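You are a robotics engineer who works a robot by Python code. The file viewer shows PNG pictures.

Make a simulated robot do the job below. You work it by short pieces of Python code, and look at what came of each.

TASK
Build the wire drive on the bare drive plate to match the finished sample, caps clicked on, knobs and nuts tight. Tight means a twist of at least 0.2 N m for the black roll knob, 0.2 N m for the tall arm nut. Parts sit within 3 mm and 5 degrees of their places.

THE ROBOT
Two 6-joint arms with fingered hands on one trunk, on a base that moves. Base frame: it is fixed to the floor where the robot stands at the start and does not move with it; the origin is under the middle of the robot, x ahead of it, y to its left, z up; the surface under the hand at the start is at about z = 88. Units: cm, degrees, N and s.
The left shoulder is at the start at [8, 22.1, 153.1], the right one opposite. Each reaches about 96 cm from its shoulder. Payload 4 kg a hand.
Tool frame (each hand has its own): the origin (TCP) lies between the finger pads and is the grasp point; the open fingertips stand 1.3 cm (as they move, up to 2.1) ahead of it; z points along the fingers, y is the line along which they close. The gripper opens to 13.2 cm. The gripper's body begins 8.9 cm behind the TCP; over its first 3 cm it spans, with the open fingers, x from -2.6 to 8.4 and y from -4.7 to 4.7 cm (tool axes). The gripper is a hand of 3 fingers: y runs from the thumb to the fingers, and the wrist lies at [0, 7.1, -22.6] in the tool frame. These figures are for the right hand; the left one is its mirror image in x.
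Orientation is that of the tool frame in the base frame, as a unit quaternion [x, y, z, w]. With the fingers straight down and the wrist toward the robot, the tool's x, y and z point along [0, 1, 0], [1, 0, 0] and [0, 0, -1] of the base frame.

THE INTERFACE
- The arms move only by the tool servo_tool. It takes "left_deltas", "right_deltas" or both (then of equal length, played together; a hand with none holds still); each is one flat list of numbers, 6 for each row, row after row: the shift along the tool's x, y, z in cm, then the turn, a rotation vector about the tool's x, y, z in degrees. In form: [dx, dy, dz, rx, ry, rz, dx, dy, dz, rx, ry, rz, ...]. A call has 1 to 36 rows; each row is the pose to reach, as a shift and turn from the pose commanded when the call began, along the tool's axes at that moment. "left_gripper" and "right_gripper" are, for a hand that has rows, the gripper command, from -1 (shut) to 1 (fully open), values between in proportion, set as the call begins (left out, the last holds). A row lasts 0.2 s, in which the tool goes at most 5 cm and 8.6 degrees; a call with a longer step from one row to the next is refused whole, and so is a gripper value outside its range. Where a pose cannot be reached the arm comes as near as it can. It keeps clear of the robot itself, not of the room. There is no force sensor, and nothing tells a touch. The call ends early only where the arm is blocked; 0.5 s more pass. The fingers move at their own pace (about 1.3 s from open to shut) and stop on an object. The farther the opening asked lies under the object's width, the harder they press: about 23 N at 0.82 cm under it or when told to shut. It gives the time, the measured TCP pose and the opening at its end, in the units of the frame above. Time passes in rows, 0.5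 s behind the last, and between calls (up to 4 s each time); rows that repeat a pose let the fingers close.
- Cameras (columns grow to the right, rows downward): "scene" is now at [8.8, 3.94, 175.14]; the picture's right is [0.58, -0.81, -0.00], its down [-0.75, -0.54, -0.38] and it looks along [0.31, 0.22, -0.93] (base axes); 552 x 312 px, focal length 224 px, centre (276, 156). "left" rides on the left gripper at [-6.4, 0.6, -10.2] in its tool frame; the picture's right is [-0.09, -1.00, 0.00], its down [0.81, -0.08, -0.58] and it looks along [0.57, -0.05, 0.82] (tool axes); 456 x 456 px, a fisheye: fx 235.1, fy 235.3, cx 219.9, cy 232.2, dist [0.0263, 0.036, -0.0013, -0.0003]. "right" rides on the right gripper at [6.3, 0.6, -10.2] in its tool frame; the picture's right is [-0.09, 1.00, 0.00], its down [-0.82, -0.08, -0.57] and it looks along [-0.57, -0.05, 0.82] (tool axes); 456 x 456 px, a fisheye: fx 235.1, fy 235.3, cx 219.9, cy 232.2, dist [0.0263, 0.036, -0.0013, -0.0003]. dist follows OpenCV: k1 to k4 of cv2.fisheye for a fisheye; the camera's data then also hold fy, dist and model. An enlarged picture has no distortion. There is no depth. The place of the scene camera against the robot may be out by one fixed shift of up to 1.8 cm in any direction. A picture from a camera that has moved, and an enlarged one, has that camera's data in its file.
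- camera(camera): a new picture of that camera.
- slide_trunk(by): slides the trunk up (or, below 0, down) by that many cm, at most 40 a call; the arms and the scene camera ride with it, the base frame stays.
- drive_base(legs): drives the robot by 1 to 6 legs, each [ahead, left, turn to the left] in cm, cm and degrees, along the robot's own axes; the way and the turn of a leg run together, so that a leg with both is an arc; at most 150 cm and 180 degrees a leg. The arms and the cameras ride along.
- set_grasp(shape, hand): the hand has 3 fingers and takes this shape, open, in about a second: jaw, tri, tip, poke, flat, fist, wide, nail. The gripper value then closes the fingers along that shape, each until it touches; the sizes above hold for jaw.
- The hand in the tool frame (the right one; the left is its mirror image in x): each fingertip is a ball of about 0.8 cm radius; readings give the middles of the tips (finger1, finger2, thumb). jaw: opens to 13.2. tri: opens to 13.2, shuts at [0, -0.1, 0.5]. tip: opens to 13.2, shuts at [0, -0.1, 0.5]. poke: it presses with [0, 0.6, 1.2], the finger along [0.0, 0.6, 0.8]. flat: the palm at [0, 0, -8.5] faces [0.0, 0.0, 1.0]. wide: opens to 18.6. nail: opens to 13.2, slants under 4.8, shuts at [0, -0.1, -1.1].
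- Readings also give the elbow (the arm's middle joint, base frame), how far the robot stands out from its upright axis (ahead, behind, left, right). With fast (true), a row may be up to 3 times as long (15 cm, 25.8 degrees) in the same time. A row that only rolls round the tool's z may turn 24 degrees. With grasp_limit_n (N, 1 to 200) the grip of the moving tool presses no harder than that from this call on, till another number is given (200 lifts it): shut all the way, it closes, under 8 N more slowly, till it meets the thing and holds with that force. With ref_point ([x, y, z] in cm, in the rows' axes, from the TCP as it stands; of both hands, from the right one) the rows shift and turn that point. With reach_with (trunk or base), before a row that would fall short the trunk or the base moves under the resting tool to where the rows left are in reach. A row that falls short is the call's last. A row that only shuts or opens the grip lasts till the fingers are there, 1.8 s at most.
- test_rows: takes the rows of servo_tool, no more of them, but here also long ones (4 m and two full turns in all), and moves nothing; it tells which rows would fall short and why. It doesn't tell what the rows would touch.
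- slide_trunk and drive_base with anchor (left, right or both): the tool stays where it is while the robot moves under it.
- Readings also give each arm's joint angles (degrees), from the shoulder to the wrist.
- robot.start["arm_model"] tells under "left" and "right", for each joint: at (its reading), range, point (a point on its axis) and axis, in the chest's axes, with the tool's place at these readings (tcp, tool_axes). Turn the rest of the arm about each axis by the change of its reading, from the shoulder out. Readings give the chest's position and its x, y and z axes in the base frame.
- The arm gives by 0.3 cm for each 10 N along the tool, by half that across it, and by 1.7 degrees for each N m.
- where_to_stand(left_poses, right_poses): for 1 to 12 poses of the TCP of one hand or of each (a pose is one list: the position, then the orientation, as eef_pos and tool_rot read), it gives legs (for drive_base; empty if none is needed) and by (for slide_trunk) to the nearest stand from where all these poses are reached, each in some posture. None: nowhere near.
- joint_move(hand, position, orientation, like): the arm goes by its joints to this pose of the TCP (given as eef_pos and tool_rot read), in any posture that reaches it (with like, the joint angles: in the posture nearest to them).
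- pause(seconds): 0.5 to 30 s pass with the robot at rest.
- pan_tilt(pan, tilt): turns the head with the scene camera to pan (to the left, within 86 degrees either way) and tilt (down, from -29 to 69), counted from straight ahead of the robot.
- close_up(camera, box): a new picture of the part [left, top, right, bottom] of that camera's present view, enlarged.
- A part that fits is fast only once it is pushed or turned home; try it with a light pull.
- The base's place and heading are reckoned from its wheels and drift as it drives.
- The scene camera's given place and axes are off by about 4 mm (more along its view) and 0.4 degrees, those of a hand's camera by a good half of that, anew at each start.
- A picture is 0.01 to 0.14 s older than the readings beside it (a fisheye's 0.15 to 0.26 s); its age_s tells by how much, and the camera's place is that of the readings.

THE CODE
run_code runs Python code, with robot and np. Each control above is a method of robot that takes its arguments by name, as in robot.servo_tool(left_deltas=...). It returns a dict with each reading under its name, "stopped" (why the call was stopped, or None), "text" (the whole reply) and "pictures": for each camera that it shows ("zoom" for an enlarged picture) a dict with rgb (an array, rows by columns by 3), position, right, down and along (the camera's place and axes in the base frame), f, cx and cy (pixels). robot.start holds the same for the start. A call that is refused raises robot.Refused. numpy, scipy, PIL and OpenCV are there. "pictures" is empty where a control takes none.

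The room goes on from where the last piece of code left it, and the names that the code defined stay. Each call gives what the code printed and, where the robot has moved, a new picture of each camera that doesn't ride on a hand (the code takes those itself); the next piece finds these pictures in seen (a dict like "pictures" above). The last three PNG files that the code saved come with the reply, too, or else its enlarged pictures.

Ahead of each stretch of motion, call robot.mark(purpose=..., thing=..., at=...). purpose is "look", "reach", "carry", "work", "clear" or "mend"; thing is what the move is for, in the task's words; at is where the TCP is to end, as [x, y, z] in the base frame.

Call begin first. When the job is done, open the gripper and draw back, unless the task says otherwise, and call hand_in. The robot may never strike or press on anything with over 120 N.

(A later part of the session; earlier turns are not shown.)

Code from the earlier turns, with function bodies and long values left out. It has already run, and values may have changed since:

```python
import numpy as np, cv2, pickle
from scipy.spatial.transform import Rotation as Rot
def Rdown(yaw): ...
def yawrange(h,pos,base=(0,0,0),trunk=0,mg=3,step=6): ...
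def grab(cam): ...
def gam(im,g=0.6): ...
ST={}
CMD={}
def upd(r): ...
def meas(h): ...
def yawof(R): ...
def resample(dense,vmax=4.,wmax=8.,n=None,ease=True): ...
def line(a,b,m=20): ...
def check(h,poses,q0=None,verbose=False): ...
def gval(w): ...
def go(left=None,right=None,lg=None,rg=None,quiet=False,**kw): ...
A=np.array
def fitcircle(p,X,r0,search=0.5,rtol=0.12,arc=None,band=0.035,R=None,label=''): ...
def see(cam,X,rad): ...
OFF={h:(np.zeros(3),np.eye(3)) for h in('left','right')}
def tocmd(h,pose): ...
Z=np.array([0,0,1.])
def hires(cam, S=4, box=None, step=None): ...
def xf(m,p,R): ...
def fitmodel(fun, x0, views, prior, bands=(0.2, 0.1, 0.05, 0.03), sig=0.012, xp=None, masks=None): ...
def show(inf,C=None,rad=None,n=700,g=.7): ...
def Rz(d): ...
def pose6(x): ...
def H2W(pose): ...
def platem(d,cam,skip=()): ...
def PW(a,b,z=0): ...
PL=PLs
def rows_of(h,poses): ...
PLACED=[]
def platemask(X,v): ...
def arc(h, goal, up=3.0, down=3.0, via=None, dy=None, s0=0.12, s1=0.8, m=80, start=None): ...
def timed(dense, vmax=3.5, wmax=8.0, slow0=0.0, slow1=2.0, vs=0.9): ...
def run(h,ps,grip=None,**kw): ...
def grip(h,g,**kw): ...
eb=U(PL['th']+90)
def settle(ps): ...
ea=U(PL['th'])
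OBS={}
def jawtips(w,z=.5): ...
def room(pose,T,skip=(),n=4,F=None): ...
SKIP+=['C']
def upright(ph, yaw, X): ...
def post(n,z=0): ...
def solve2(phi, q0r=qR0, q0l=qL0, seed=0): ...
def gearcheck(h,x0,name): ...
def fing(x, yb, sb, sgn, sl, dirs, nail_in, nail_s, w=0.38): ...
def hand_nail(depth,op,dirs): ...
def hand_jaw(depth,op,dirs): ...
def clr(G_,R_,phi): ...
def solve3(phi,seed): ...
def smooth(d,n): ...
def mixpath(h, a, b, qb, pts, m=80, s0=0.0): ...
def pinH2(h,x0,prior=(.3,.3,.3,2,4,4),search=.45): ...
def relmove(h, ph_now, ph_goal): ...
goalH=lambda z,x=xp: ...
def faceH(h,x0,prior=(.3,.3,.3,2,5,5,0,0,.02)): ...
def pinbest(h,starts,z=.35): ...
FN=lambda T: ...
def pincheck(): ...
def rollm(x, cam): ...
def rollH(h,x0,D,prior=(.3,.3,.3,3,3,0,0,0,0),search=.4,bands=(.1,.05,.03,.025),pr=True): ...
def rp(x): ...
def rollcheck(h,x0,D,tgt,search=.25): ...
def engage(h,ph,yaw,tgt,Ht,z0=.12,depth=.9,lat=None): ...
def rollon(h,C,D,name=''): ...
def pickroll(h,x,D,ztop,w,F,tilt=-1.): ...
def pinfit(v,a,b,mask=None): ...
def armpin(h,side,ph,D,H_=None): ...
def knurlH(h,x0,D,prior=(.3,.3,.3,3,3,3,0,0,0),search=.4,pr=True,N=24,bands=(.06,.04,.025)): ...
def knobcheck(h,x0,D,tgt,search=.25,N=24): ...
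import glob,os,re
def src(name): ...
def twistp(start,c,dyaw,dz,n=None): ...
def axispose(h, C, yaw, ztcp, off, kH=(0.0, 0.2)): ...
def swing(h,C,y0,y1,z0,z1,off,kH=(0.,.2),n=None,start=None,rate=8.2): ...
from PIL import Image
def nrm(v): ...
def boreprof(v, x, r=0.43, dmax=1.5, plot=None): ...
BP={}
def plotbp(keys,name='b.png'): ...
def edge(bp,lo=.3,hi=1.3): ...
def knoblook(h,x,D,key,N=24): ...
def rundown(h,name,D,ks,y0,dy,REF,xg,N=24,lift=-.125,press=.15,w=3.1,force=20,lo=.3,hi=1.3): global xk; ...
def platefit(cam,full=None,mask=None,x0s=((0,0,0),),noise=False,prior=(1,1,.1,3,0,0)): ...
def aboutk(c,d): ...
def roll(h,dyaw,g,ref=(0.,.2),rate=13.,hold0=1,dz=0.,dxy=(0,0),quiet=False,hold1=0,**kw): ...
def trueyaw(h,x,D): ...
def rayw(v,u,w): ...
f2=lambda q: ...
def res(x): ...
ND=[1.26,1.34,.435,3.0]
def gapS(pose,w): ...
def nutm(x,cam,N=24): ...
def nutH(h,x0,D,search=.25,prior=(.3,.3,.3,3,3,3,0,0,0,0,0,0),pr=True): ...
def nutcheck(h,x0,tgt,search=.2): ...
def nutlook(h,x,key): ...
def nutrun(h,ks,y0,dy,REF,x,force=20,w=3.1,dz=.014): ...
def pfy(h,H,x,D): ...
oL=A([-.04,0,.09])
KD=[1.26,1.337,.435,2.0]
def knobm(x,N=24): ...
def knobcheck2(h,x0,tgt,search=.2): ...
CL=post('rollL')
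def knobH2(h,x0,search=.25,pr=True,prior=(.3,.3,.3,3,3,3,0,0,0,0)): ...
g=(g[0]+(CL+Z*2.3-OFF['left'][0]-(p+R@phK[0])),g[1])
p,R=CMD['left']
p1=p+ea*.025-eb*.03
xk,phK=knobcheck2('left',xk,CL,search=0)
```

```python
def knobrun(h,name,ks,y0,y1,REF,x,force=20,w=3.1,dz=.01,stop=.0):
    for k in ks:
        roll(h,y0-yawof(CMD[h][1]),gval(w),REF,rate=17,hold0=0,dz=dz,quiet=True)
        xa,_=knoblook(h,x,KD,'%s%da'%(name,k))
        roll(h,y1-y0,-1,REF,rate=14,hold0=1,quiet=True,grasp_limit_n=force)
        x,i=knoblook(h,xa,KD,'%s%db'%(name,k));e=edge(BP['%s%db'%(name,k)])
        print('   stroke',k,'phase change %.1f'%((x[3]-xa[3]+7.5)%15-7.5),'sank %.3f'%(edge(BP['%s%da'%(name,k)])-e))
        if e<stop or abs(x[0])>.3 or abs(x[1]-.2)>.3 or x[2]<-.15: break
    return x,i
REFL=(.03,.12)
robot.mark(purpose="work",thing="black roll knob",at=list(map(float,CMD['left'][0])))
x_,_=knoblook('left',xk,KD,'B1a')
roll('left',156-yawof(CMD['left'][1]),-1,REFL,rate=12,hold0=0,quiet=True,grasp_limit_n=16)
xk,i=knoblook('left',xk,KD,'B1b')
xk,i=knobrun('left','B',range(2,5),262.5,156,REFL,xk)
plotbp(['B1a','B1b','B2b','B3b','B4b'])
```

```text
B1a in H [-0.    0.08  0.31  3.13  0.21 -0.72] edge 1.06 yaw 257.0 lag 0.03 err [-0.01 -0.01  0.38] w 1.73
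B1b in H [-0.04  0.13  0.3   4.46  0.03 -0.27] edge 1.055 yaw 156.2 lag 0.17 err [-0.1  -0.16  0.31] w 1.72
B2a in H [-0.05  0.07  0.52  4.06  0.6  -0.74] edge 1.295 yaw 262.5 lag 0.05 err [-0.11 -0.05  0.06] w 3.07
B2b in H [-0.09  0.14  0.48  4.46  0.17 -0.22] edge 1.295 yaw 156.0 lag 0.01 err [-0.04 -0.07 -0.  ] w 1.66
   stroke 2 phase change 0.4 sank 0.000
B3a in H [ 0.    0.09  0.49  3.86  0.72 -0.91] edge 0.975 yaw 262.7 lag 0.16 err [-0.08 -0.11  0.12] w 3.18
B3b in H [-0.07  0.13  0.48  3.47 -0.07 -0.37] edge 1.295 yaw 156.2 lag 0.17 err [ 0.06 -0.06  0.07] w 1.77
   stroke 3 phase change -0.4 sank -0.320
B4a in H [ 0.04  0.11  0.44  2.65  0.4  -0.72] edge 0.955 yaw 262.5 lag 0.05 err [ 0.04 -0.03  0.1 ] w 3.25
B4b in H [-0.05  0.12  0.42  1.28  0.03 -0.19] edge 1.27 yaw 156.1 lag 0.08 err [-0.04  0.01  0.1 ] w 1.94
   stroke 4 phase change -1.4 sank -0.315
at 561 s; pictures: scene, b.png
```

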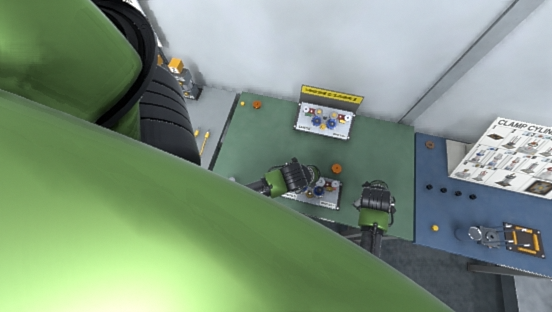

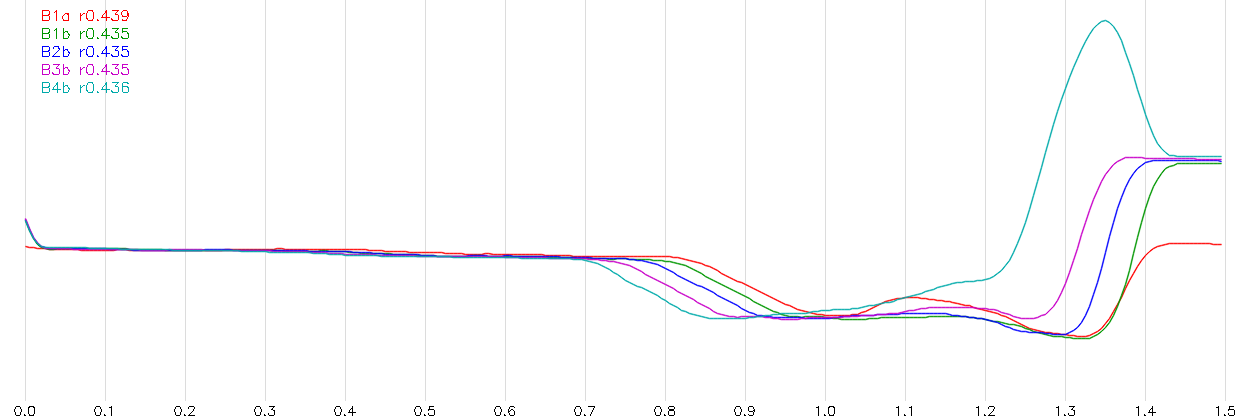

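```python
def edge(bp,lo=.2,hi=1.0):
    d,I,r=bp;y=I/I[20:60].mean();m=np.where((d>lo)&(y<.78))[0];return round(float(d[m[0]]),3) if len(m) else -1
print([edge(BP[k]) for k in('A12b','A13b','A14b','A15c','B1b','B2b','B3b','B4b')])
xk,i=knobrun('left','B',range(5,14),262.5,156,REFL,xk,dz=.005,stop=-2)
plotbp(['B10b','B11b','B12b','B13a','B13b','A15c'])
Image.fromarray(show(i,g=.55,rad=2.4)).save('c.png')
```

```text
[0.525, 0.48, 0.46, 0.435, 0.87, 0.835, 0.8, 0.76]
B5a in H [ 0.06  0.12  0.4  14.97  0.72 -0.9 ] edge 0.76 yaw 262.5 lag 0.05 err [ 0.04 -0.12  0.08] w 3.1
B5b in H [-0.05  0.17  0.43 13.19  0.24 -0.12] edge 0.73 yaw 155.9 lag -0.08 err [-0.02 -0.09  0.02] w 1.7
   stroke 5 phase change -1.8 sank 0.030
B6a in H [ 0.1   0.14  0.48 12.27  0.6  -0.89] edge 0.725 yaw 262.5 lag 0.05 err [0.06 0.   0.17] w 3.16
B6b in H [ 0.    0.12  0.44 11.01 -0.09  0.  ] edge 0.72 yaw 156.0 lag 0.01 err [-0.08 -0.14  0.03] w 1.84
   stroke 6 phase change -1.3 sank 0.005
B7a in H [-0.01  0.1   0.33 10.53  0.65 -0.76] edge 0.68 yaw 262.7 lag 0.16 err [0.03 0.   0.06] w 3.01
B7b in H [-0.06  0.17  0.37  8.24 -0.08  0.02] edge -1 yaw 155.8 lag -0.24 err [-0.02 -0.16 -0.01] w 1.57
   stroke 7 phase change -2.3 sank 1.680
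B8a in H [ 0.04  0.08  0.34  6.9   0.62 -0.55] edge 0.65 yaw 262.4 lag -0.07 err [-0.01 -0.12  0.16] w 3.03
B8b in H [-0.03  0.16  0.35  5.41 -0.29  0.08] edge -1 yaw 155.9 lag -0.08 err [-0.04 -0.1   0.1 ] w 1.6
   stroke 8 phase change -1.5 sank 1.650
B9a in H [-0.05  0.06  0.29  4.3   0.51 -0.45] edge 0.61 yaw 262.8 lag 0.28 err [-0.01 -0.14  0.07] w 3.12
B9b in H [-0.09  0.15  0.34  2.04  0.   -0.05] edge -1 yaw 156.3 lag 0.33 err [-0.07 -0.13  0.12] w 1.78
   stroke 9 phase change -2.3 sank 1.610
B10a in H [-0.    0.11  0.32  1.43  0.56 -0.65] edge 0.575 yaw 262.5 lag 0.05 err [ 0.09 -0.04  0.03] w 3.08
B10b in H [-0.07  0.21  0.32 14.1  -0.01 -0.27] edge -1 yaw 155.9 lag -0.08 err [ 0.04 -0.16  0.04] w 1.74
   stroke 10 phase change -2.3 sank 1.575
B11a in H [ 0.06  0.1   0.27 13.13  0.65 -0.77] edge 0.53 yaw 262.5 lag 0.05 err [-0.06 -0.19  0.05] w 3.08
B11b in H [-0.03  0.15  0.31 11.48 -0.25 -0.04] edge -1 yaw 155.8 lag -0.24 err [ 0.02 -0.1  -0.04] w 1.76
   stroke 11 phase change -1.6 sank 1.530
B12a in H [-0.    0.13  0.27 11.18  0.48 -0.88] edge 0.5 yaw 262.7 lag 0.16 err [-0.06  0.07  0.06] w 3.05
B12b in H [-0.05  0.13  0.2   8.13 -0.02 -0.1 ] edge -1 yaw 155.9 lag -0.08 err [-0.08 -0.06  0.09] w 1.72
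   stroke 12 phase change -3.0 sank 1.500
B13a in H [ 0.    0.09  0.13  7.66  0.78 -0.69] edge 0.47 yaw 262.4 lag -0.07 err [ 0.02 -0.15  0.01] w 3.04
B13b in H [-0.07  0.2   0.2   5.2  -0.1  -0.1 ] edge -1 yaw 155.9 lag -0.08 err [-0.1  -0.05  0.12] w 1.67
   stroke 13 phase change -2.5 sank 1.470
at 617 s; pictures: scene, b.png, c.png
```

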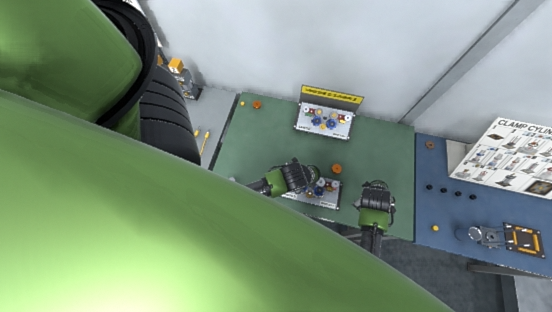

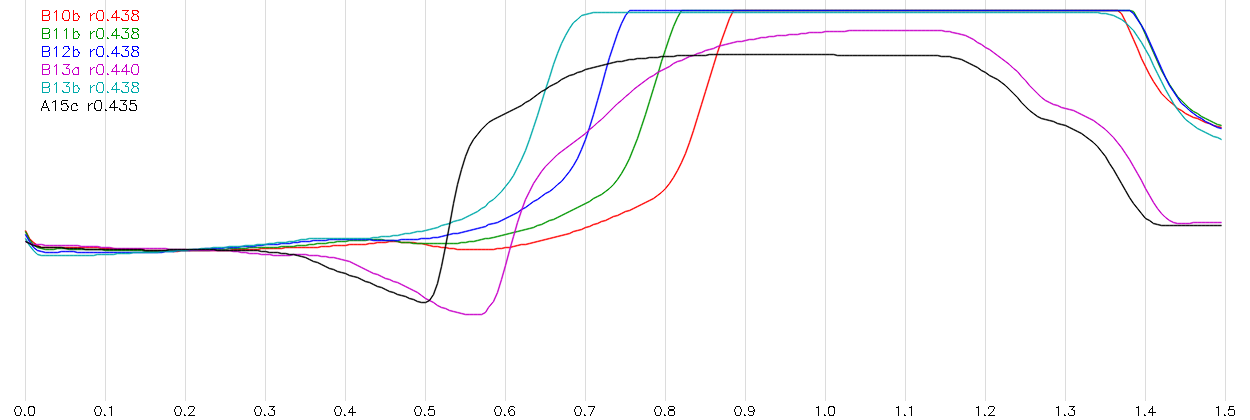

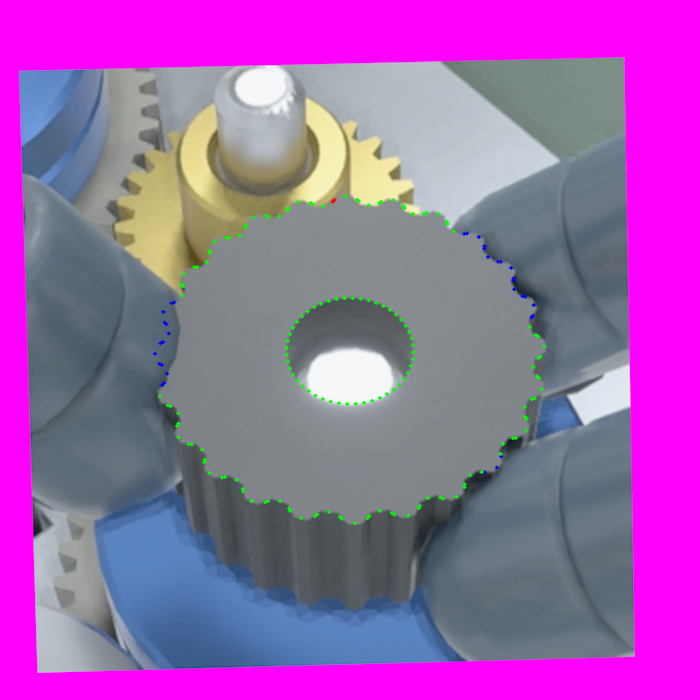

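```python
xk,i=knobrun('left','B',[14],262.5,156,REFL,xk,dz=.01,stop=-2,force=40)
print('lag',yawof(meas('left')[1])-yawof(CMD['left'][1]))
roll('left',250-yawof(CMD['left'][1]),gval(3.1),REFL,rate=17,hold0=0,dz=.03,quiet=True,hold1=1)
xa,_=knoblook('left',xk,KD,'B15a')
roll('left',-52.5,-1,REFL,rate=11,hold0=1,quiet=True,hold1=1)
xb,i=knoblook('left',xa,KD,'B15b');print('phase change',(xb[3]-xa[3]+7.5)%15-7.5,ST['left_fingertips'])
plotbp(['B13a','B14a','B15a','B15b','A15a','A15c'])
```

```text
B14a in H [ 0.01  0.15  0.17  3.73  0.93 -0.87] edge 0.435 yaw 262.7 lag 0.16 err [-0.06  0.    0.16] w 3.04
B14b in H [-0.11  0.18  0.21  4.93  0.08  0.05] edge -1 yaw 156.3 lag 0.33 err [-0.01 -0.15  0.04] w 1.92
   stroke 14 phase change 1.2 sank 1.435
lag 0.3309491324682483
B15a in H [-0.04  0.15  0.24  2.89  0.6  -0.87] edge 0.42 yaw 250.1 lag 0.08 err [ 0.07 -0.07  0.  ] w 3.3
B15b in H [ 0.05  0.14  0.17  7.44  0.33 -0.16] edge 0.41 yaw 198.0 lag 0.48 err [ 0.02 -0.25  0.1 ] w 1.89
phase change 4.55448831218397 [[-1.14, 1.6, 0.54], [1.18, 1.29, 0.37], [-0.01, -1.74, 0.2]]
at 630 s; pictures: scene, b.png
```

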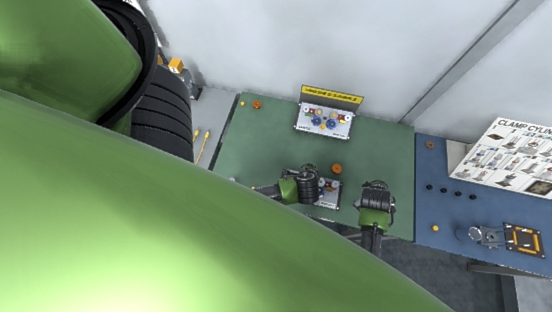

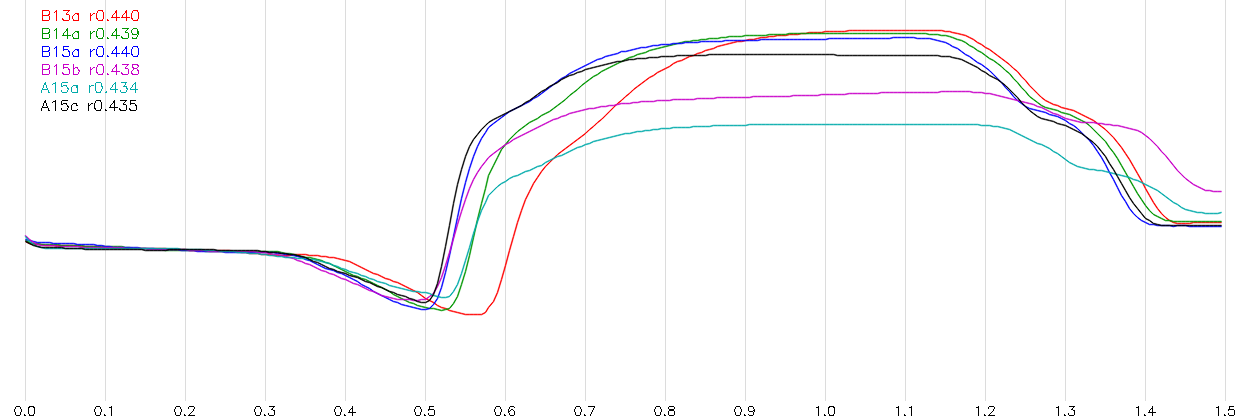

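```python
H1=hires('left');y1=yawof(meas('left')[1]);ya,i1=pfy('left',H1,xb,KD)
robot.mark(purpose="clear",thing="black roll knob",at=list(map(float,CMD['left'][0])))
go(left=[CMD['left']]*2,lg=gval(3.1))
xe,i=knoblook('left',xb,KD,'B15c');H2=hires('left');yb,i2=pfy('left',H2,xe,KD)
print('spring',ya-yb,'N m',(ya-yb)/1.7,'reading',y1-yawof(meas('left')[1]),'phases',(ya+xb[3])%15,(yb+xe[3])%15)
xk,phK=knobcheck2('left',xe,CL,search=0)
NB=A([18.2,32.6,90.9]);print(yawrange('left',NB,trunk=5.3,step=3),yawrange('left',NB+Z*5,trunk=5.3,step=3),yawrange('left',post('studL',1.3),trunk=5.3,step=3))
```

```text
left plate [ 35.71   4.73  89.53 290.52  -0.12  -0.02] d [-0.09 -0.09 -0.07 -1.24] sd [0.01 0.   0.01 0.02] scores [130, 127, 127, 125, 125, 125, 52]
left t 631.4 pos [32.62  7.14 93.77] yaw 197.6 err [-0.19 -0.11  0.1 ] rot err [-0.09  0.07  0.07] w 3.13 q [-44, -20, 0, 107, -37, -69, -111] chest z 158.55
B15c in H [-0.11  0.06  0.13  9.2   0.27 -0.31] edge 0.425 yaw 197.6 lag 0.07 err [-0.19 -0.11  0.1 ] w 3.13
left plate [ 35.85   4.58  89.45 291.76  -0.03   0.07] d [ 0.05 -0.24 -0.15 -0.  ] sd [0.   0.   0.01 0.02] scores [137, 135, 132, 93, 78, 71, 56]
spring 1.6501178945249535 N m 0.9706575850146786 reading 0.4127377157786327 phases 11.657942276558884 11.765103630196649
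knob in H [-0.13  0.06  0.12  9.18  0.16 -0.03  1.26  1.34  0.43  1.31] sd [0.01 0.   0.02 0.23 0.35 0.3 ]
left cam err [-0.07  0.23  0.15  0.04 -0.07  0.  ] sd [0.02 0.01 0.01] n 207 187 inl 0.75 scores [135, 135, 92, 92, 82, 78]
left true-cmd [-0.08 -0.01  0.19] [-0.1  -0.04  0.02]
bottom [ 0.04 -0.   -1.65] top [0.04 0.   4.37] tilt [-0.12  0.12] phase 11.7
[(231, 348), (462, 582)] [(231, 330), (480, 579)] [(168, 276), (408, 513)]
at 631 s; pictures: scene, c.png
```

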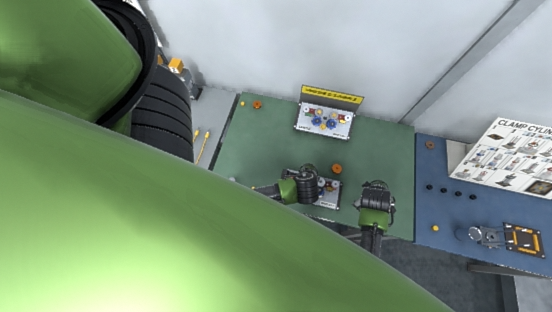

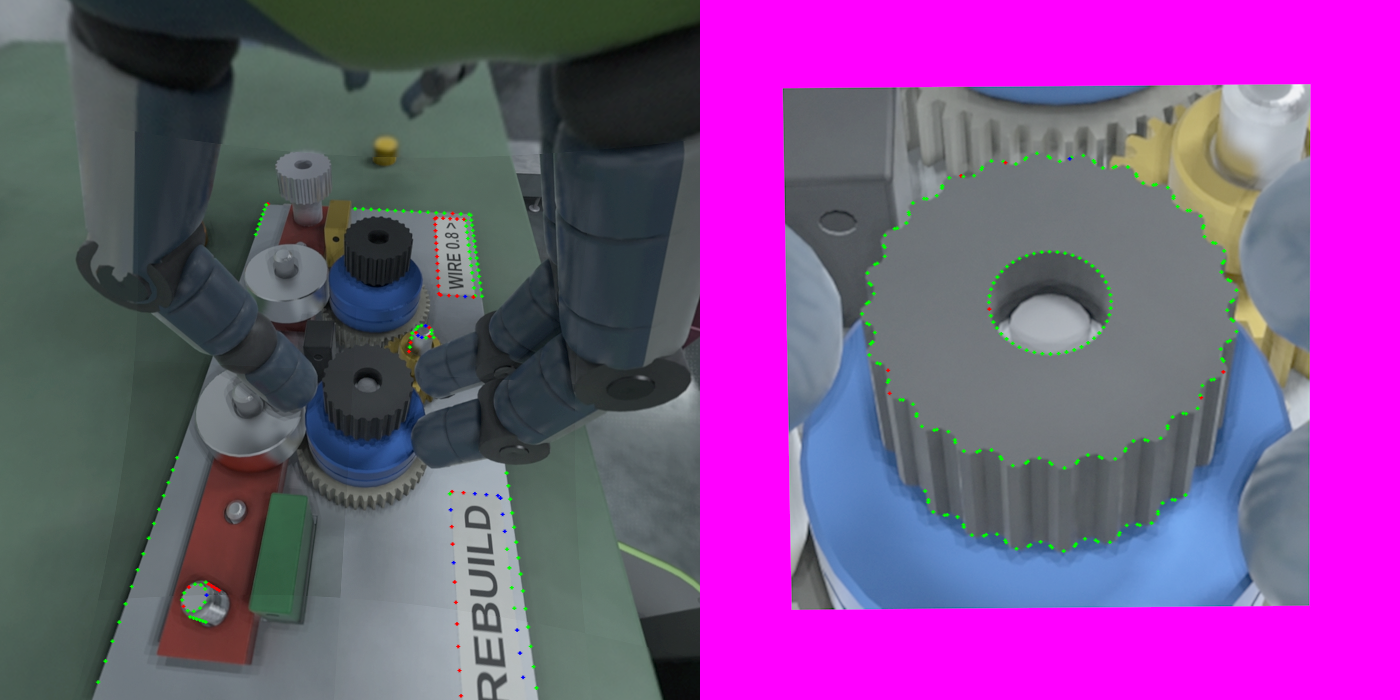

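```python
OBS['knobL']=('c',-3.3,-2.02,1.34,2.37,4.42);PLACED.append(((-4.7,-3.4,2.3),(-1.9,-.6,4.45)))
v=see('left',NB-Z*1.,4.) if False else None
for yw in(275,262):
  for via in([[30,22,97.]],[[29,27,97.]],[[31,30,97.]],[[26,22,97.]]):
    goal=axispose('left',NB,yw,93.3,oL)
    d=arc('left',goal,up=2.8,down=1.5,via=via)
    ps=settle(timed(d,vmax=3.6,slow0=1.,slow1=.6));print(yw,via,len(ps),round(check('left',ps)[0]),robot.test_rows(left_deltas=rows_of('left',ps))['text'][:150].replace('\n',' '))
```

```text
275 [[30, 22, 97.0]] 16 26 left hand would fall short: row 13, 14, 15, 16 (row 13: the arm would meet the robot's body; short by 1.3 cm and 3.0 degrees; no clear posture reaches
275 [[29, 27, 97.0]] 17 26 left hand would fall short: row 13, 14, 15, 16, 17 (row 13: the arm would meet the robot's body; short by 0.4 cm and 1.0 degrees; no clear posture rea
275 [[31, 30, 97.0]] 17 26 left hand would fall short: row 13, 14, 15, 16, 17 (row 13: the arm would meet the robot's body; short by 1.1 cm and 2.0 degrees; no clear posture rea
275 [[26, 22, 97.0]] 16 25 left hand would fall short: row 13, 14, 15, 16 (row 13: the arm would meet the robot's body; short by 1.2 cm and 3.0 degrees; no clear posture reaches
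262 [[30, 22, 97.0]] 16 24 left hand would fall short: row 12, 13, 14, 15, 16 (row 12: the arm would meet the robot's body; short by 0.7 cm and 1.0 degrees; no clear posture rea
262 [[29, 27, 97.0]] 16 24 left hand would fall short: row 12, 13, 14, 15, 16 (row 12: the arm would meet the robot's body; short by 1.1 cm and 2.0 degrees; no clear posture rea
262 [[31, 30, 97.0]] 17 24 left hand would fall short: row 12, 13, 14, 15, 16, 17 (row 12: the arm would meet the robot's body; short by 0.5 cm and 1.0 degrees; no clear posture
262 [[26, 22, 97.0]] 16 24 left hand would fall short: row 12, 13, 14, 15, 16 (row 12: the arm would meet the robot's body; short by 0.6 cm and 1.0 degrees; no clear posture rea
at 631 s; pictures: scene
```

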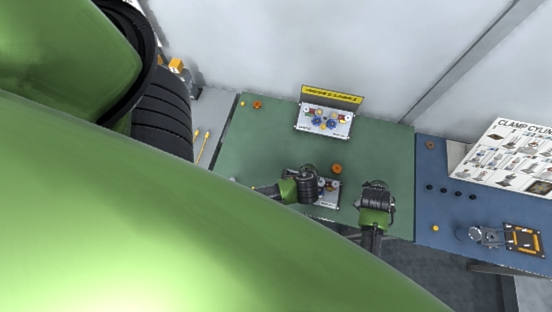

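```python
def reach_ok(h,goal,via,n=14):
    d=arc(h,goal,up=2.8,down=3.,via=via);ps=resample(d,n=n)
    t=robot.test_rows(**{h+'_deltas':rows_of(h,ps)})['text']
    if 'every row is in reach' in t: return 'ok'
    m=re.search(r'row (\d+): ([^;]*);',t);return m.group(1)+(':body' if 'body' in m.group(2) else ':'+m.group(2)[:12])
CB=A([20.4,23.6,89.4])
for nm,P_,z in(('nutB',NB,90.8),('capB',CB,89.6)):
    print(nm,[(yw,reach_ok('left',axispose('left',P_,yw,z,oL),[[29,25,96.]])) for yw in range(140,351,15)])
print(robot.test_rows(left_deltas=rows_of('left',[axispose('left',NB,275,90.8,oL)]))['text'])
print(ST['stands out'],ST['robot x, y, heading'])
```

```text
nutB [(140, '6:joint 6 at i'), (155, '7:joint 6 at i'), (170, '7:joint 6 at i'), (185, '8:joint 6 at i'), (200, '10:joint 6 at i'), (215, '10:body'), (230, '11:body'), (245, '11:body'), (260, '12:body'), (275, '13:body'), (290, '13:body'), (305, '13:body'), (320, '13:body'), (335, '13:body'), (350, '12:body')]
capB [(140, '7:joint 6 at i'), (155, '7:joint 6 at i'), (170, '8:joint 6 at i'), (185, '10:joint 6 at i'), (200, 'ok'), (215, 'ok'), (230, 'ok'), (245, 'ok'), (260, 'ok'), (275, 'ok'), (290, 'ok'), (305, 'ok'), (320, 'ok'), (335, '11:joint 5 at i'), (350, '10:joint 5 at i')]
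left hand would fall short: row 1 (row 1: the arm would meet the robot's body; short by 1.0 cm and 3.0 degrees; no clear posture reaches the last pose from here; it does with the base 10.0 cm ahead and 0.0 to the left; it does with the tool turned by [15.0, 1.0, 0.0] degrees about the base axes; with reach_with the robot looks for a place from which the rows are in reach)
left fingertips at the last pose, as now bent (base frame): [[17.2, 30.3, 90.3], [19.6, 30.5, 90.3], [18.0, 35.1, 90.4]]
[48.1, 29.0, 35.8, 31.2] [-0.14, -0.19, 0.0]
at 631 s; pictures: scene
```

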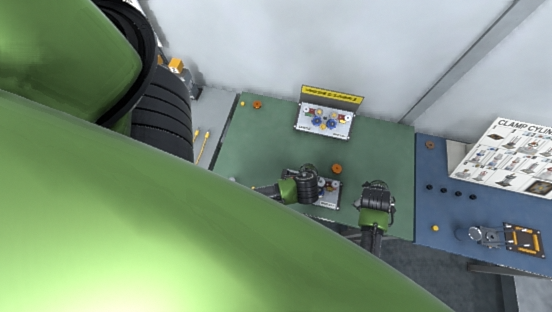

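```python
for dx in(3,5,7,9):
    print(dx,[(yw,reach_ok('left',axispose('left',NB+A([dx,0,0]),yw,90.6,oL),[[31,25,96.]]),reach_ok('left',axispose('left',NB+A([dx,0,0]),yw,97,oL),[[31,25,97.]])) for yw in (245,260,275,290,305)])
def plist(p): return [float(v) for v in p[0]]+[float(v) for v in Rot.from_matrix(p[1]).as_quat()]
print(robot.where_to_stand(left_poses=[plist(axispose('left',NB,275,90.6,oL)),plist(axispose('left',post('studL'),270,93.7,oL)),plist(axispose('left',post('studL'),175,93.7,oL))])['text'])
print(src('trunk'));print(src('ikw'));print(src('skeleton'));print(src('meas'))
```

```text
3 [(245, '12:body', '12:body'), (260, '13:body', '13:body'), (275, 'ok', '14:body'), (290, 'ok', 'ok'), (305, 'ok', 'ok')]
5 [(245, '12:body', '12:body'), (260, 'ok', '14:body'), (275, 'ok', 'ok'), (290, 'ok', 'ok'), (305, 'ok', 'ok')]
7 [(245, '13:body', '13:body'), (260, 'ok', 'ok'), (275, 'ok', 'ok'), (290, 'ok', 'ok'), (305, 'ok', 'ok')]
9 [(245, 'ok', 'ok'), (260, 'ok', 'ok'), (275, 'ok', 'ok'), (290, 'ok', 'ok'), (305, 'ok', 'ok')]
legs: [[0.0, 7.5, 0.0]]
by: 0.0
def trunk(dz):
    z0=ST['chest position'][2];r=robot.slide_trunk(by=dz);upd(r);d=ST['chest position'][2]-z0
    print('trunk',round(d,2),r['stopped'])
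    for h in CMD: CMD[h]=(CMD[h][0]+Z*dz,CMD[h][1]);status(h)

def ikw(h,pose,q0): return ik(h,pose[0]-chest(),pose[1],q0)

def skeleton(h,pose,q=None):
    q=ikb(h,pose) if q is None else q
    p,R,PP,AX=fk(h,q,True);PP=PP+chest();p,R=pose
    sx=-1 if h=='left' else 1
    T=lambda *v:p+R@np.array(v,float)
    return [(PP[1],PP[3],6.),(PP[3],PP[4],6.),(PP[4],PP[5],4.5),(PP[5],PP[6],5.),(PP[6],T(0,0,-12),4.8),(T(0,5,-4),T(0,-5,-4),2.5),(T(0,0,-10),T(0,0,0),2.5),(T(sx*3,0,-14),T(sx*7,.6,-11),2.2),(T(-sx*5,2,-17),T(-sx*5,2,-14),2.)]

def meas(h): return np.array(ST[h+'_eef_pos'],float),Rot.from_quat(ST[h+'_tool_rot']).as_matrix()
at 631 s; pictures: scene
```

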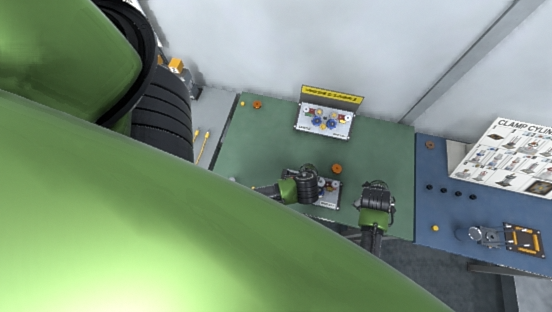

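```python
goal=(A([28.5,26.5,96.3]),Rdown(262))
ps=timed(arc('left',goal,up=2.8,down=0,via=[[31.5,16,96.8]]),vmax=3.4,slow0=1.,slow1=0)
print([room((p+oL,R),jawtips(3.1),n=1) for p,R in ps[:7]])
robot.mark(purpose="reach",thing="tall arm nut",at=[18.2,32.6,90.7])
run('left',ps,gval(3.7))
b0=A(ST['robot x, y, heading']);c0=A(ST['chest position']);m0={h:meas(h) for h in CMD}
r=robot.drive_base(legs=[[-5.5,0,0]],anchor='right');upd(r);print(r['text'][:900])
b1=A(ST['robot x, y, heading']);print(b1-b0,A(ST['chest position'])-c0,{h:meas(h)[0]-m0[h][0] for h in CMD})
```

```text
[[(0.38, 'knobL')], [(0.89, 'knobL')], [(1.07, 'knobL')], [(1.83, 'knobL')], [(3.16, 'studL')], [(3.62, 'green')], [(4.56, 'green')]]
left t 634.2 pos [28.54 26.33 96.26] yaw 262.1 err [ 0.04 -0.17 -0.04] rot err [-0.24 -0.21  0.09] w 3.7 q [-8, -28, 0, 117, -40, -89, -89] chest z 158.37
   rows 11 tips [[-1.25, 2.6, 0.45], [1.19, 2.63, 0.51], [0.02, -2.7, 0.37]]
clock: 636.1
left_eef_pos: [23.16, 26.36, 96.34]
left_tool_rot: [0.998, -0.07, 0.001, 0.001]
left_width: 3.7
left_shape: jaw
left_fingertips: [[-1.25, 2.6, 0.45], [1.19, 2.63, 0.51], [0.02, -2.7, 0.37]]
left_joint angles: [-7.9, -28.2, 0.0, 116.8, -39.9, -88.8, -89.1]
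left_elbow: [-11.6, 24.21, 123.72]
right_eef_pos: [41.38, -14.39, 93.52]
right_tool_rot: [-0.644, 0.765, 0.001, -0.001]
right_width: 3.34
right_shape: jaw
right_fingertips: [[1.17, 2.53, 0.56], [-1.24, 2.52, 0.46], [0.0, -2.55, 0.41]]
right_joint angles: [-15.5, -7.4, 0.0, 96.0, -20.0, -53.2, -147.7]
right_elbow: [1.4, -22.37, 120.86]
trunk travel left (down, up): [-83.8, 0.2]
robot x, y, heading: [-5.54, 0.02, 0.0]
stands out: [53.7, 29.0, 33.2, 30.9]
chest position: [-5.18, 0.07, 158.51]
chest axes: [[1.0, -0.0001, -0.0016], [0.0001, 1.0, -0.0002], [0.0016, 0.0002, 1.0]]
head pan, tilt: [35.5, 67.7]
[-5.4   0.21  0.  ] [-5.24  0.1   0.14] {'left': array([-5.38,  0.03,  0.08]), 'right': array([ 0.18,  0.02, -0.07])}
at 636 s; pictures: scene
```

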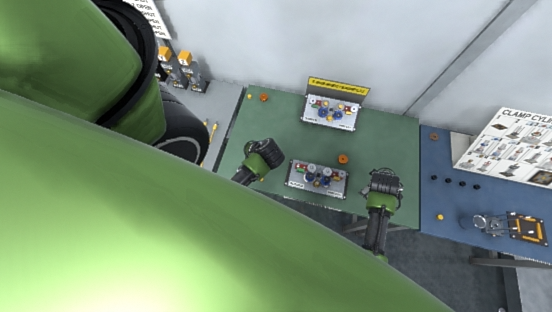

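```python
CMD['left']=(CMD['left'][0]+A([-5.42,0,0]),CMD['left'][1])
grab('scene');v=see('scene',PW(0,-1,0),14)
R=Rz(PL['th']);o=PW(0,0,0);M0=platem(PL,R.T@(v['position']-o),SKIP);Y=M0[0];kp=(Y[:,2]<.05)&platemask(xf(M0,o,R)[0],v);Mk=(M0[0][kp],M0[1][kp])
x,sd,inf=fitmodel(lambda x,k:xf(Mk,*pose6(x)),np.r_[o,PL['th'],0,0],[v],(1,1,0,3,0,0),bands=(.5,.3,.15,.1));print('scene',np.round(x,2),np.round(sd,2))
a=show(inf[0],g=.8,n=700)
xp,i=platefit('right',x0s=[(0,0,0),(.3,0,0),(-.3,0,0),(0,.3,0),(0,-.3,0)],prior=(1,1,.3,3,.15,.15))
Hh=hires('left');Image.fromarray(np.hstack([a,cv2.resize(gam(Hh,.8),(700,700),interpolation=cv2.INTER_AREA)])).save('c.png')
Image.fromarray(show(i,g=.8,n=700)).save('b.png')
```

```text
scene [ 35.71   4.76  89.6  291.78   0.     0.  ] [0.01 0.01 0.   0.08 0.   0.  ]
right plate [ 35.85   5.01  89.61 291.73   0.02  -0.01] d [ 0.05  0.19  0.01 -0.03] sd [0.1  0.34 0.28 0.17] scores [20, 20, 19, 12, 9]
at 636 s; pictures: c.png, b.png
```

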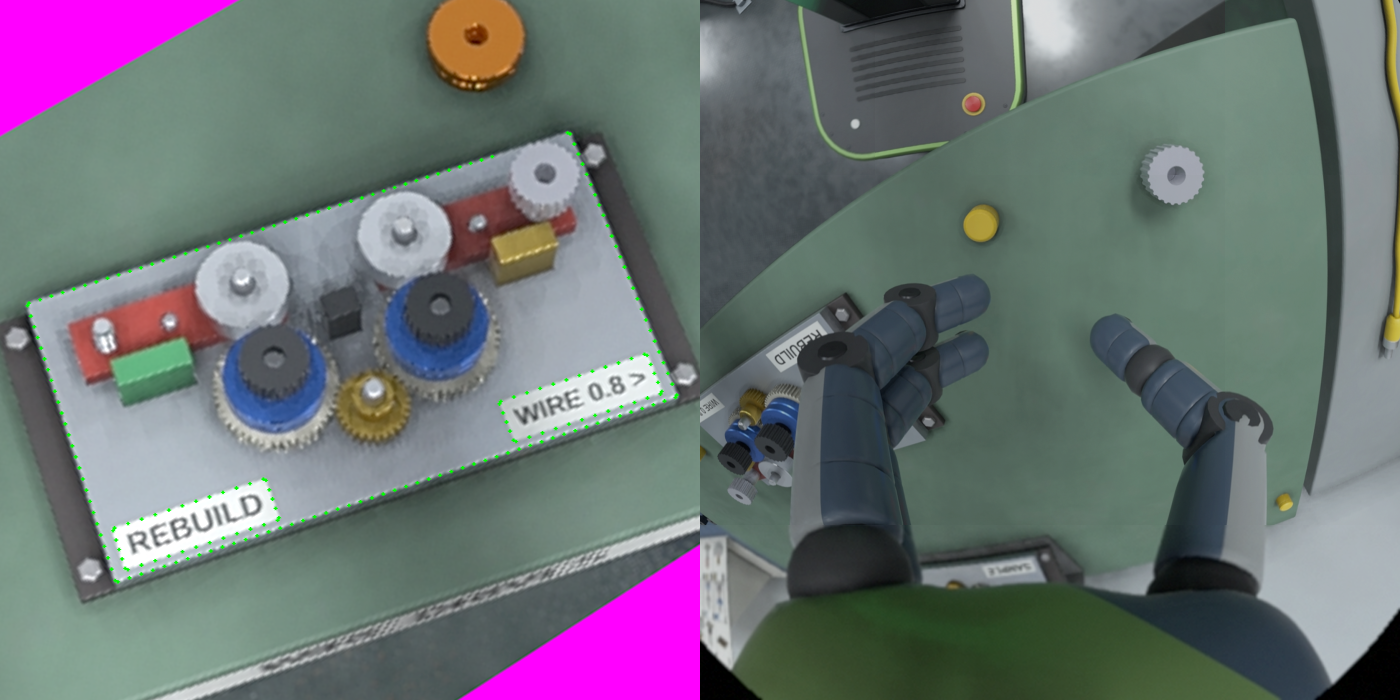

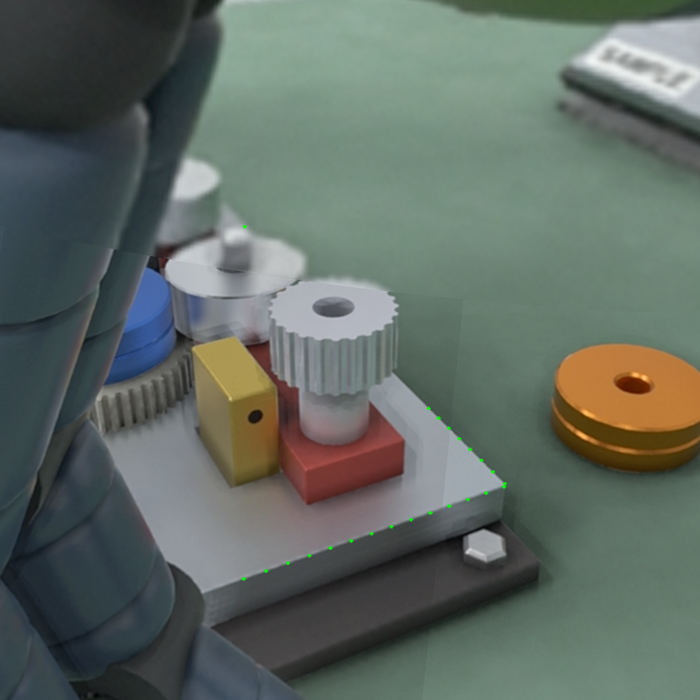

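```python
grab('left');v=see('left',NB,2.2);c=fitcircle(v,NB,1.3,.7,.06);print(c['C'],c['r'],c['q']);NB=c['C']
v=see('left',CB,1.8);c2=fitcircle(v,CB,.85,.7,.06);print(c2['C'],c2['r'],c2['q']);CB=c2['C']
goal=axispose('left',NB,284,93.3,oL,kH=(0,.2))
d=arc('left',goal,up=0,down=1.2);ps=settle(timed(d,vmax=3.,slow1=.6));print(len(ps),check('left',ps)[0])
robot.mark(purpose="reach",thing="tall arm nut",at=list(map(float,goal[0]-Z*2.5)))
run('left',ps)
grab('left');xn,i=nutH('left',[0,.2,-2.4,0,0,0],ND,search=.45)
Image.fromarray(show(i,g=.8,rad=2.6)).save('c.png')
```

```text
[18.44 32.59 90.9 ] 1.2575359064275464 0.43333333333333335
[20.96 23.55 89.4 ] 0.8384230021313667 0.95
8 26.09122836661055
left t 638.1 pos [18.42 32.66 93.25] yaw 283.9 err [-0.01 -0.12  0.04] rot err [ 0.01 -0.11 -0.11] w 3.7 q [12, -30, 0, 112, -40, -85, -83] chest z 158.58
   rows 8 tips [[-1.25, 2.6, 0.45], [1.19, 2.63, 0.51], [0.02, -2.7, 0.37]]
nut in H [ 0.24  0.01 -2.42 12.44 -0.    0.07  1.26  1.34  0.43  1.31  0.77  2.97] sd [0.01 0.   0.03 0.17 0.26 0.15]
at 638 s; pictures: scene, c.png
```

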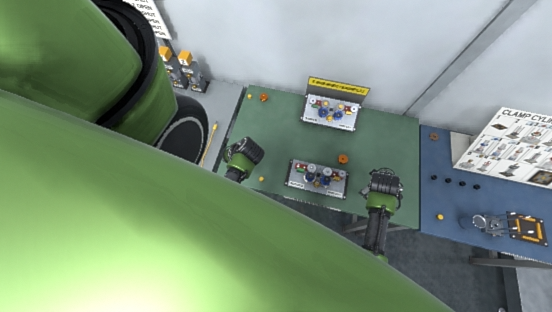

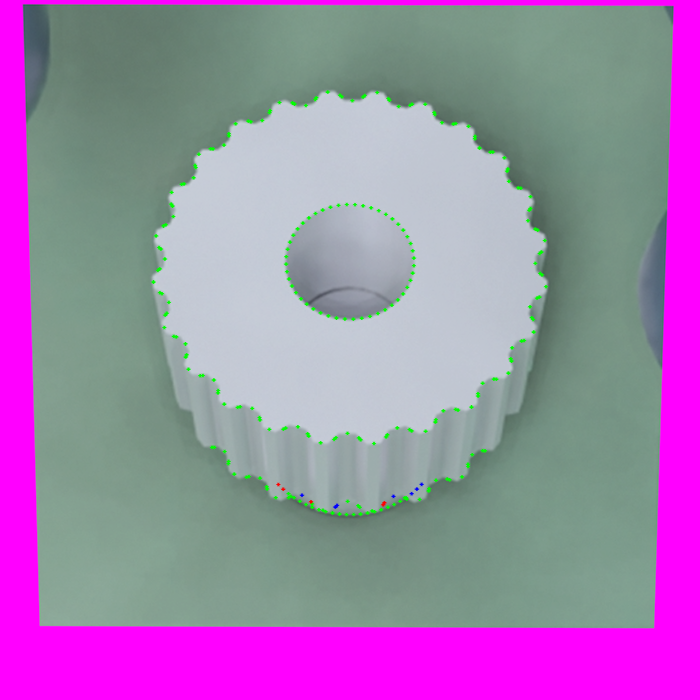

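```python
g=relmove('left',(xn[:3],np.eye(3)),(A([0,.17,.17]),np.eye(3)))
mid=(g[0]+Z*1.7,g[1]);d=line(CMD['left'],mid,10)+line(mid,g,10)[1:]
run('left',settle(timed(d,vs=.6,slow1=3)),gval(3.2))
grab('left');xn,i=nutH('left',[0,.17,.17,0,0,0],ND,search=.3)
if -.05<xn[2]<.45 and abs(xn[0])<.2 and abs(xn[1]-.17)<.2:
    grip('left',-1,grasp_limit_n=12)
    grab('left');xn,i=nutH('left',xn,ND,search=.3)
Image.fromarray(show(i,g=.8,rad=2.6)).save('c.png')
```

```text
left t 639.6 pos [18.24 32.67 90.71] yaw 283.9 err [ 0.08 -0.21  0.1 ] rot err [ 0.01 -0.11 -0.11] w 3.23 q [12, -29, 0, 108, -40, -82, -81] chest z 158.58
   rows 7 tips [[-1.17, 2.32, 0.43], [1.22, 2.37, 0.43], [0.02, -2.46, 0.44]]
nut in H [-0.08  0.09  0.09 12.49  0.09  0.02  1.26  1.34  0.43  1.31  0.77  2.97] sd [0.01 0.   0.02 0.18 0.22 0.14]
left t 641.2 pos [18.23 32.66 90.69] yaw 283.9 err [ 0.07 -0.22  0.08] rot err [ 0.01 -0.11 -0.11] w 1.78 q [12, -29, 0, 108, -40, -82, -81] chest z 158.58
   tips [[-1.13, 1.87, 0.51], [1.17, 1.5, 0.48], [-0.04, -1.68, 0.32]]
nut in H [-0.03  0.38  0.36  6.54 -3.    1.31  1.26  1.34  0.43  1.31  0.77  2.97] sd [0.01 0.   0.02 0.19 0.22 0.14]
at 641 s; pictures: scene, c.png
```

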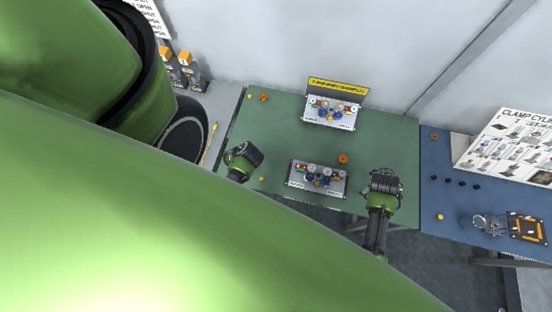

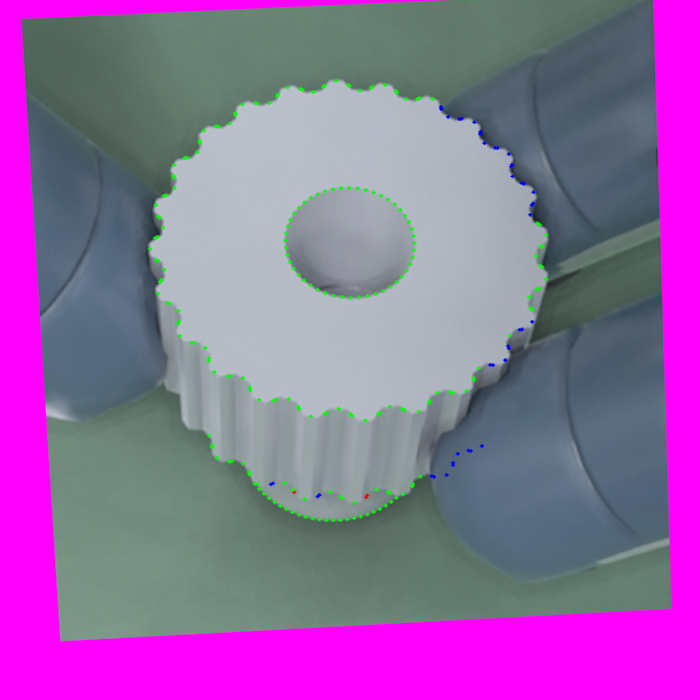

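```python
SL=post('studL');phN=pose6(xn[:6]);print(yawrange('left',SL+Z*1.3,base=(-5.5,0,0),trunk=5.3,step=2))
OFF['left']=(A([0.,-.1,.15]),np.eye(3))
goal=tocmd('left',upright(phN,268,SL+Z*3.6))
d=arc('left',goal,up=4.,down=.9,via=[[27,23.5,96.6]])
ps=settle(timed(d,vmax=3.5,slow0=1.,slow1=1.));print(len(ps),check('left',ps)[0],[room((p+oL,R),jawtips(1.7),n=1) for p,R in ps[-4:]])
robot.mark(purpose="carry",thing="tall arm nut",at=list(map(float,goal[0]-Z*1.9)))
run('left',ps)
xn,phN=nutcheck('left',xn,SL)
```

```text
[(173, 281), (409, 517)]
15 8.151596277056584 [[(2.56, 'studL')], [(2.17, 'studL')], [(2.08, 'studL')], [(2.08, 'studL')]]
left t 644.5 pos [34.11 13.98 95.73] yaw 268.3 err [-0.05 -0.35  0.24] rot err [-0.23 -0.09  0.28] w 1.71 q [-23, -5, 0, 98, -35, -106, -75] chest z 158.51
   rows 15 tips [[-1.13, 1.87, 0.51], [1.17, 1.5, 0.48], [0.03, -1.6, 0.4]]
nut in H [-0.05  0.33  0.33  6.07 -1.73  1.05  1.26  1.34  0.43  1.31  0.77  2.97] sd [0.01 0.   0.02 0.19 0.22 0.15]
left cam err [-0.02 -0.05  0.16 -0.07 -0.02  0.01] sd [0.03 0.03 0.04] n 180 175 inl 0.74 scores [125, 123, 123, 122, 111, 95]
left true-cmd [ 0.01 -0.14  0.24] [-0.27 -0.18  0.25]
bottom [0.07 0.   0.66] top [-0.    0.04  6.48] tilt [-1.54  0.12] phase 4.3
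at 645 s; pictures: scene, c.png
```

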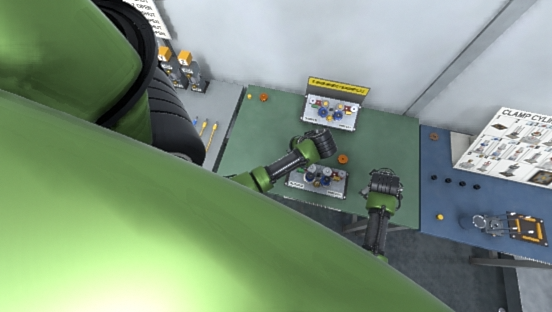

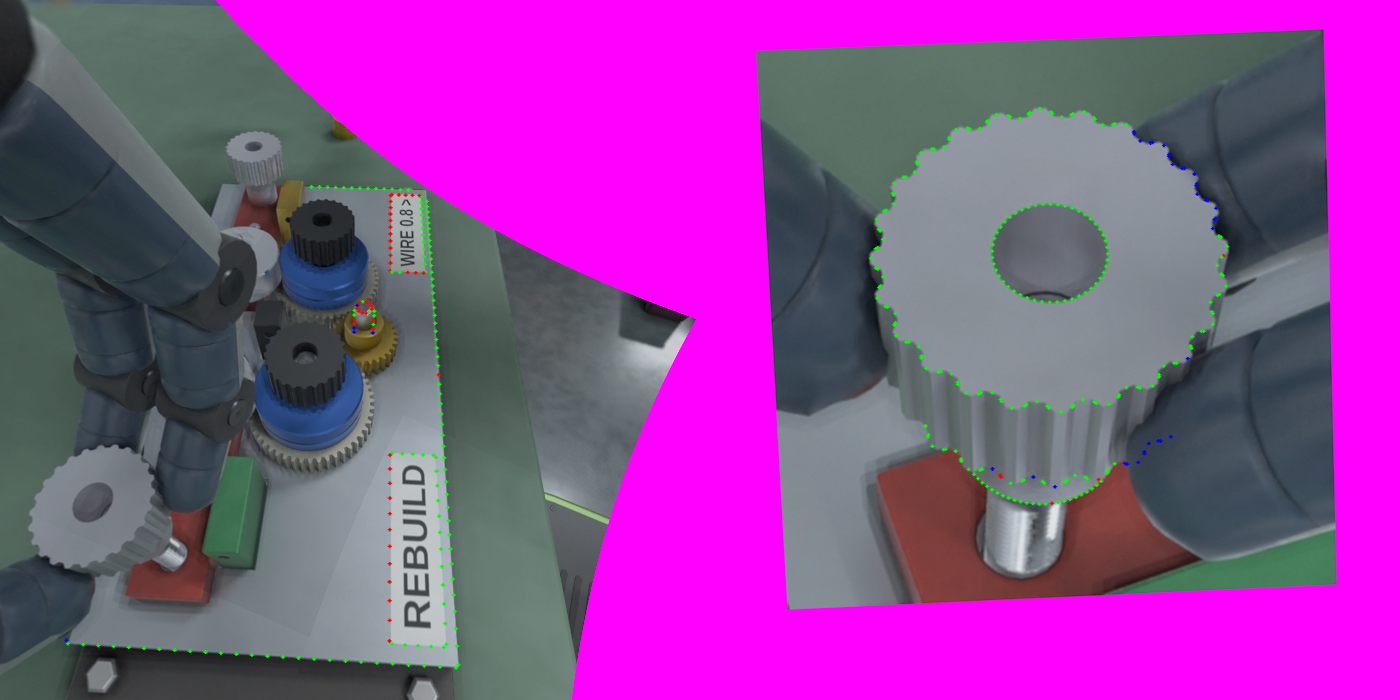

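```python
g=tocmd('left',upright(phN,268.2,SL+Z*3.25))
run('left',resample(line(CMD['left'],g),n=2)+[g,g])
xn,phN=nutcheck('left',xn,SL,search=0)
```

```text
left t 645.4 pos [34.08 14.11 95.37] yaw 268.3 err [-0.05 -0.21  0.28] rot err [-0.28 -0.11  0.33] w 1.71 q [-24, -5, 0, 97, -36, -106, -74] chest z 158.51
   rows 4 tips [[-1.13, 1.87, 0.51], [1.17, 1.5, 0.48], [0.03, -1.6, 0.4]]
nut in H [-0.05  0.33  0.33  6.06 -1.73  1.09  1.26  1.34  0.43  1.31  0.77  2.97] sd [0.01 0.   0.02 0.19 0.22 0.15]
left cam err [ 0.04  0.03  0.04 -0.06 -0.01 -0.12] sd [0.03 0.03 0.03] n 170 169 inl 0.72 scores [119, 119, 119, 110, 100, 86]
left true-cmd [ 0.03 -0.19  0.31] [-0.33 -0.27  0.06]
bottom [0.06 0.   0.32] top [ 0.05 -0.    6.14] tilt [-0.05 -0.12] phase 4.1
at 645 s; pictures: scene, c.png
```

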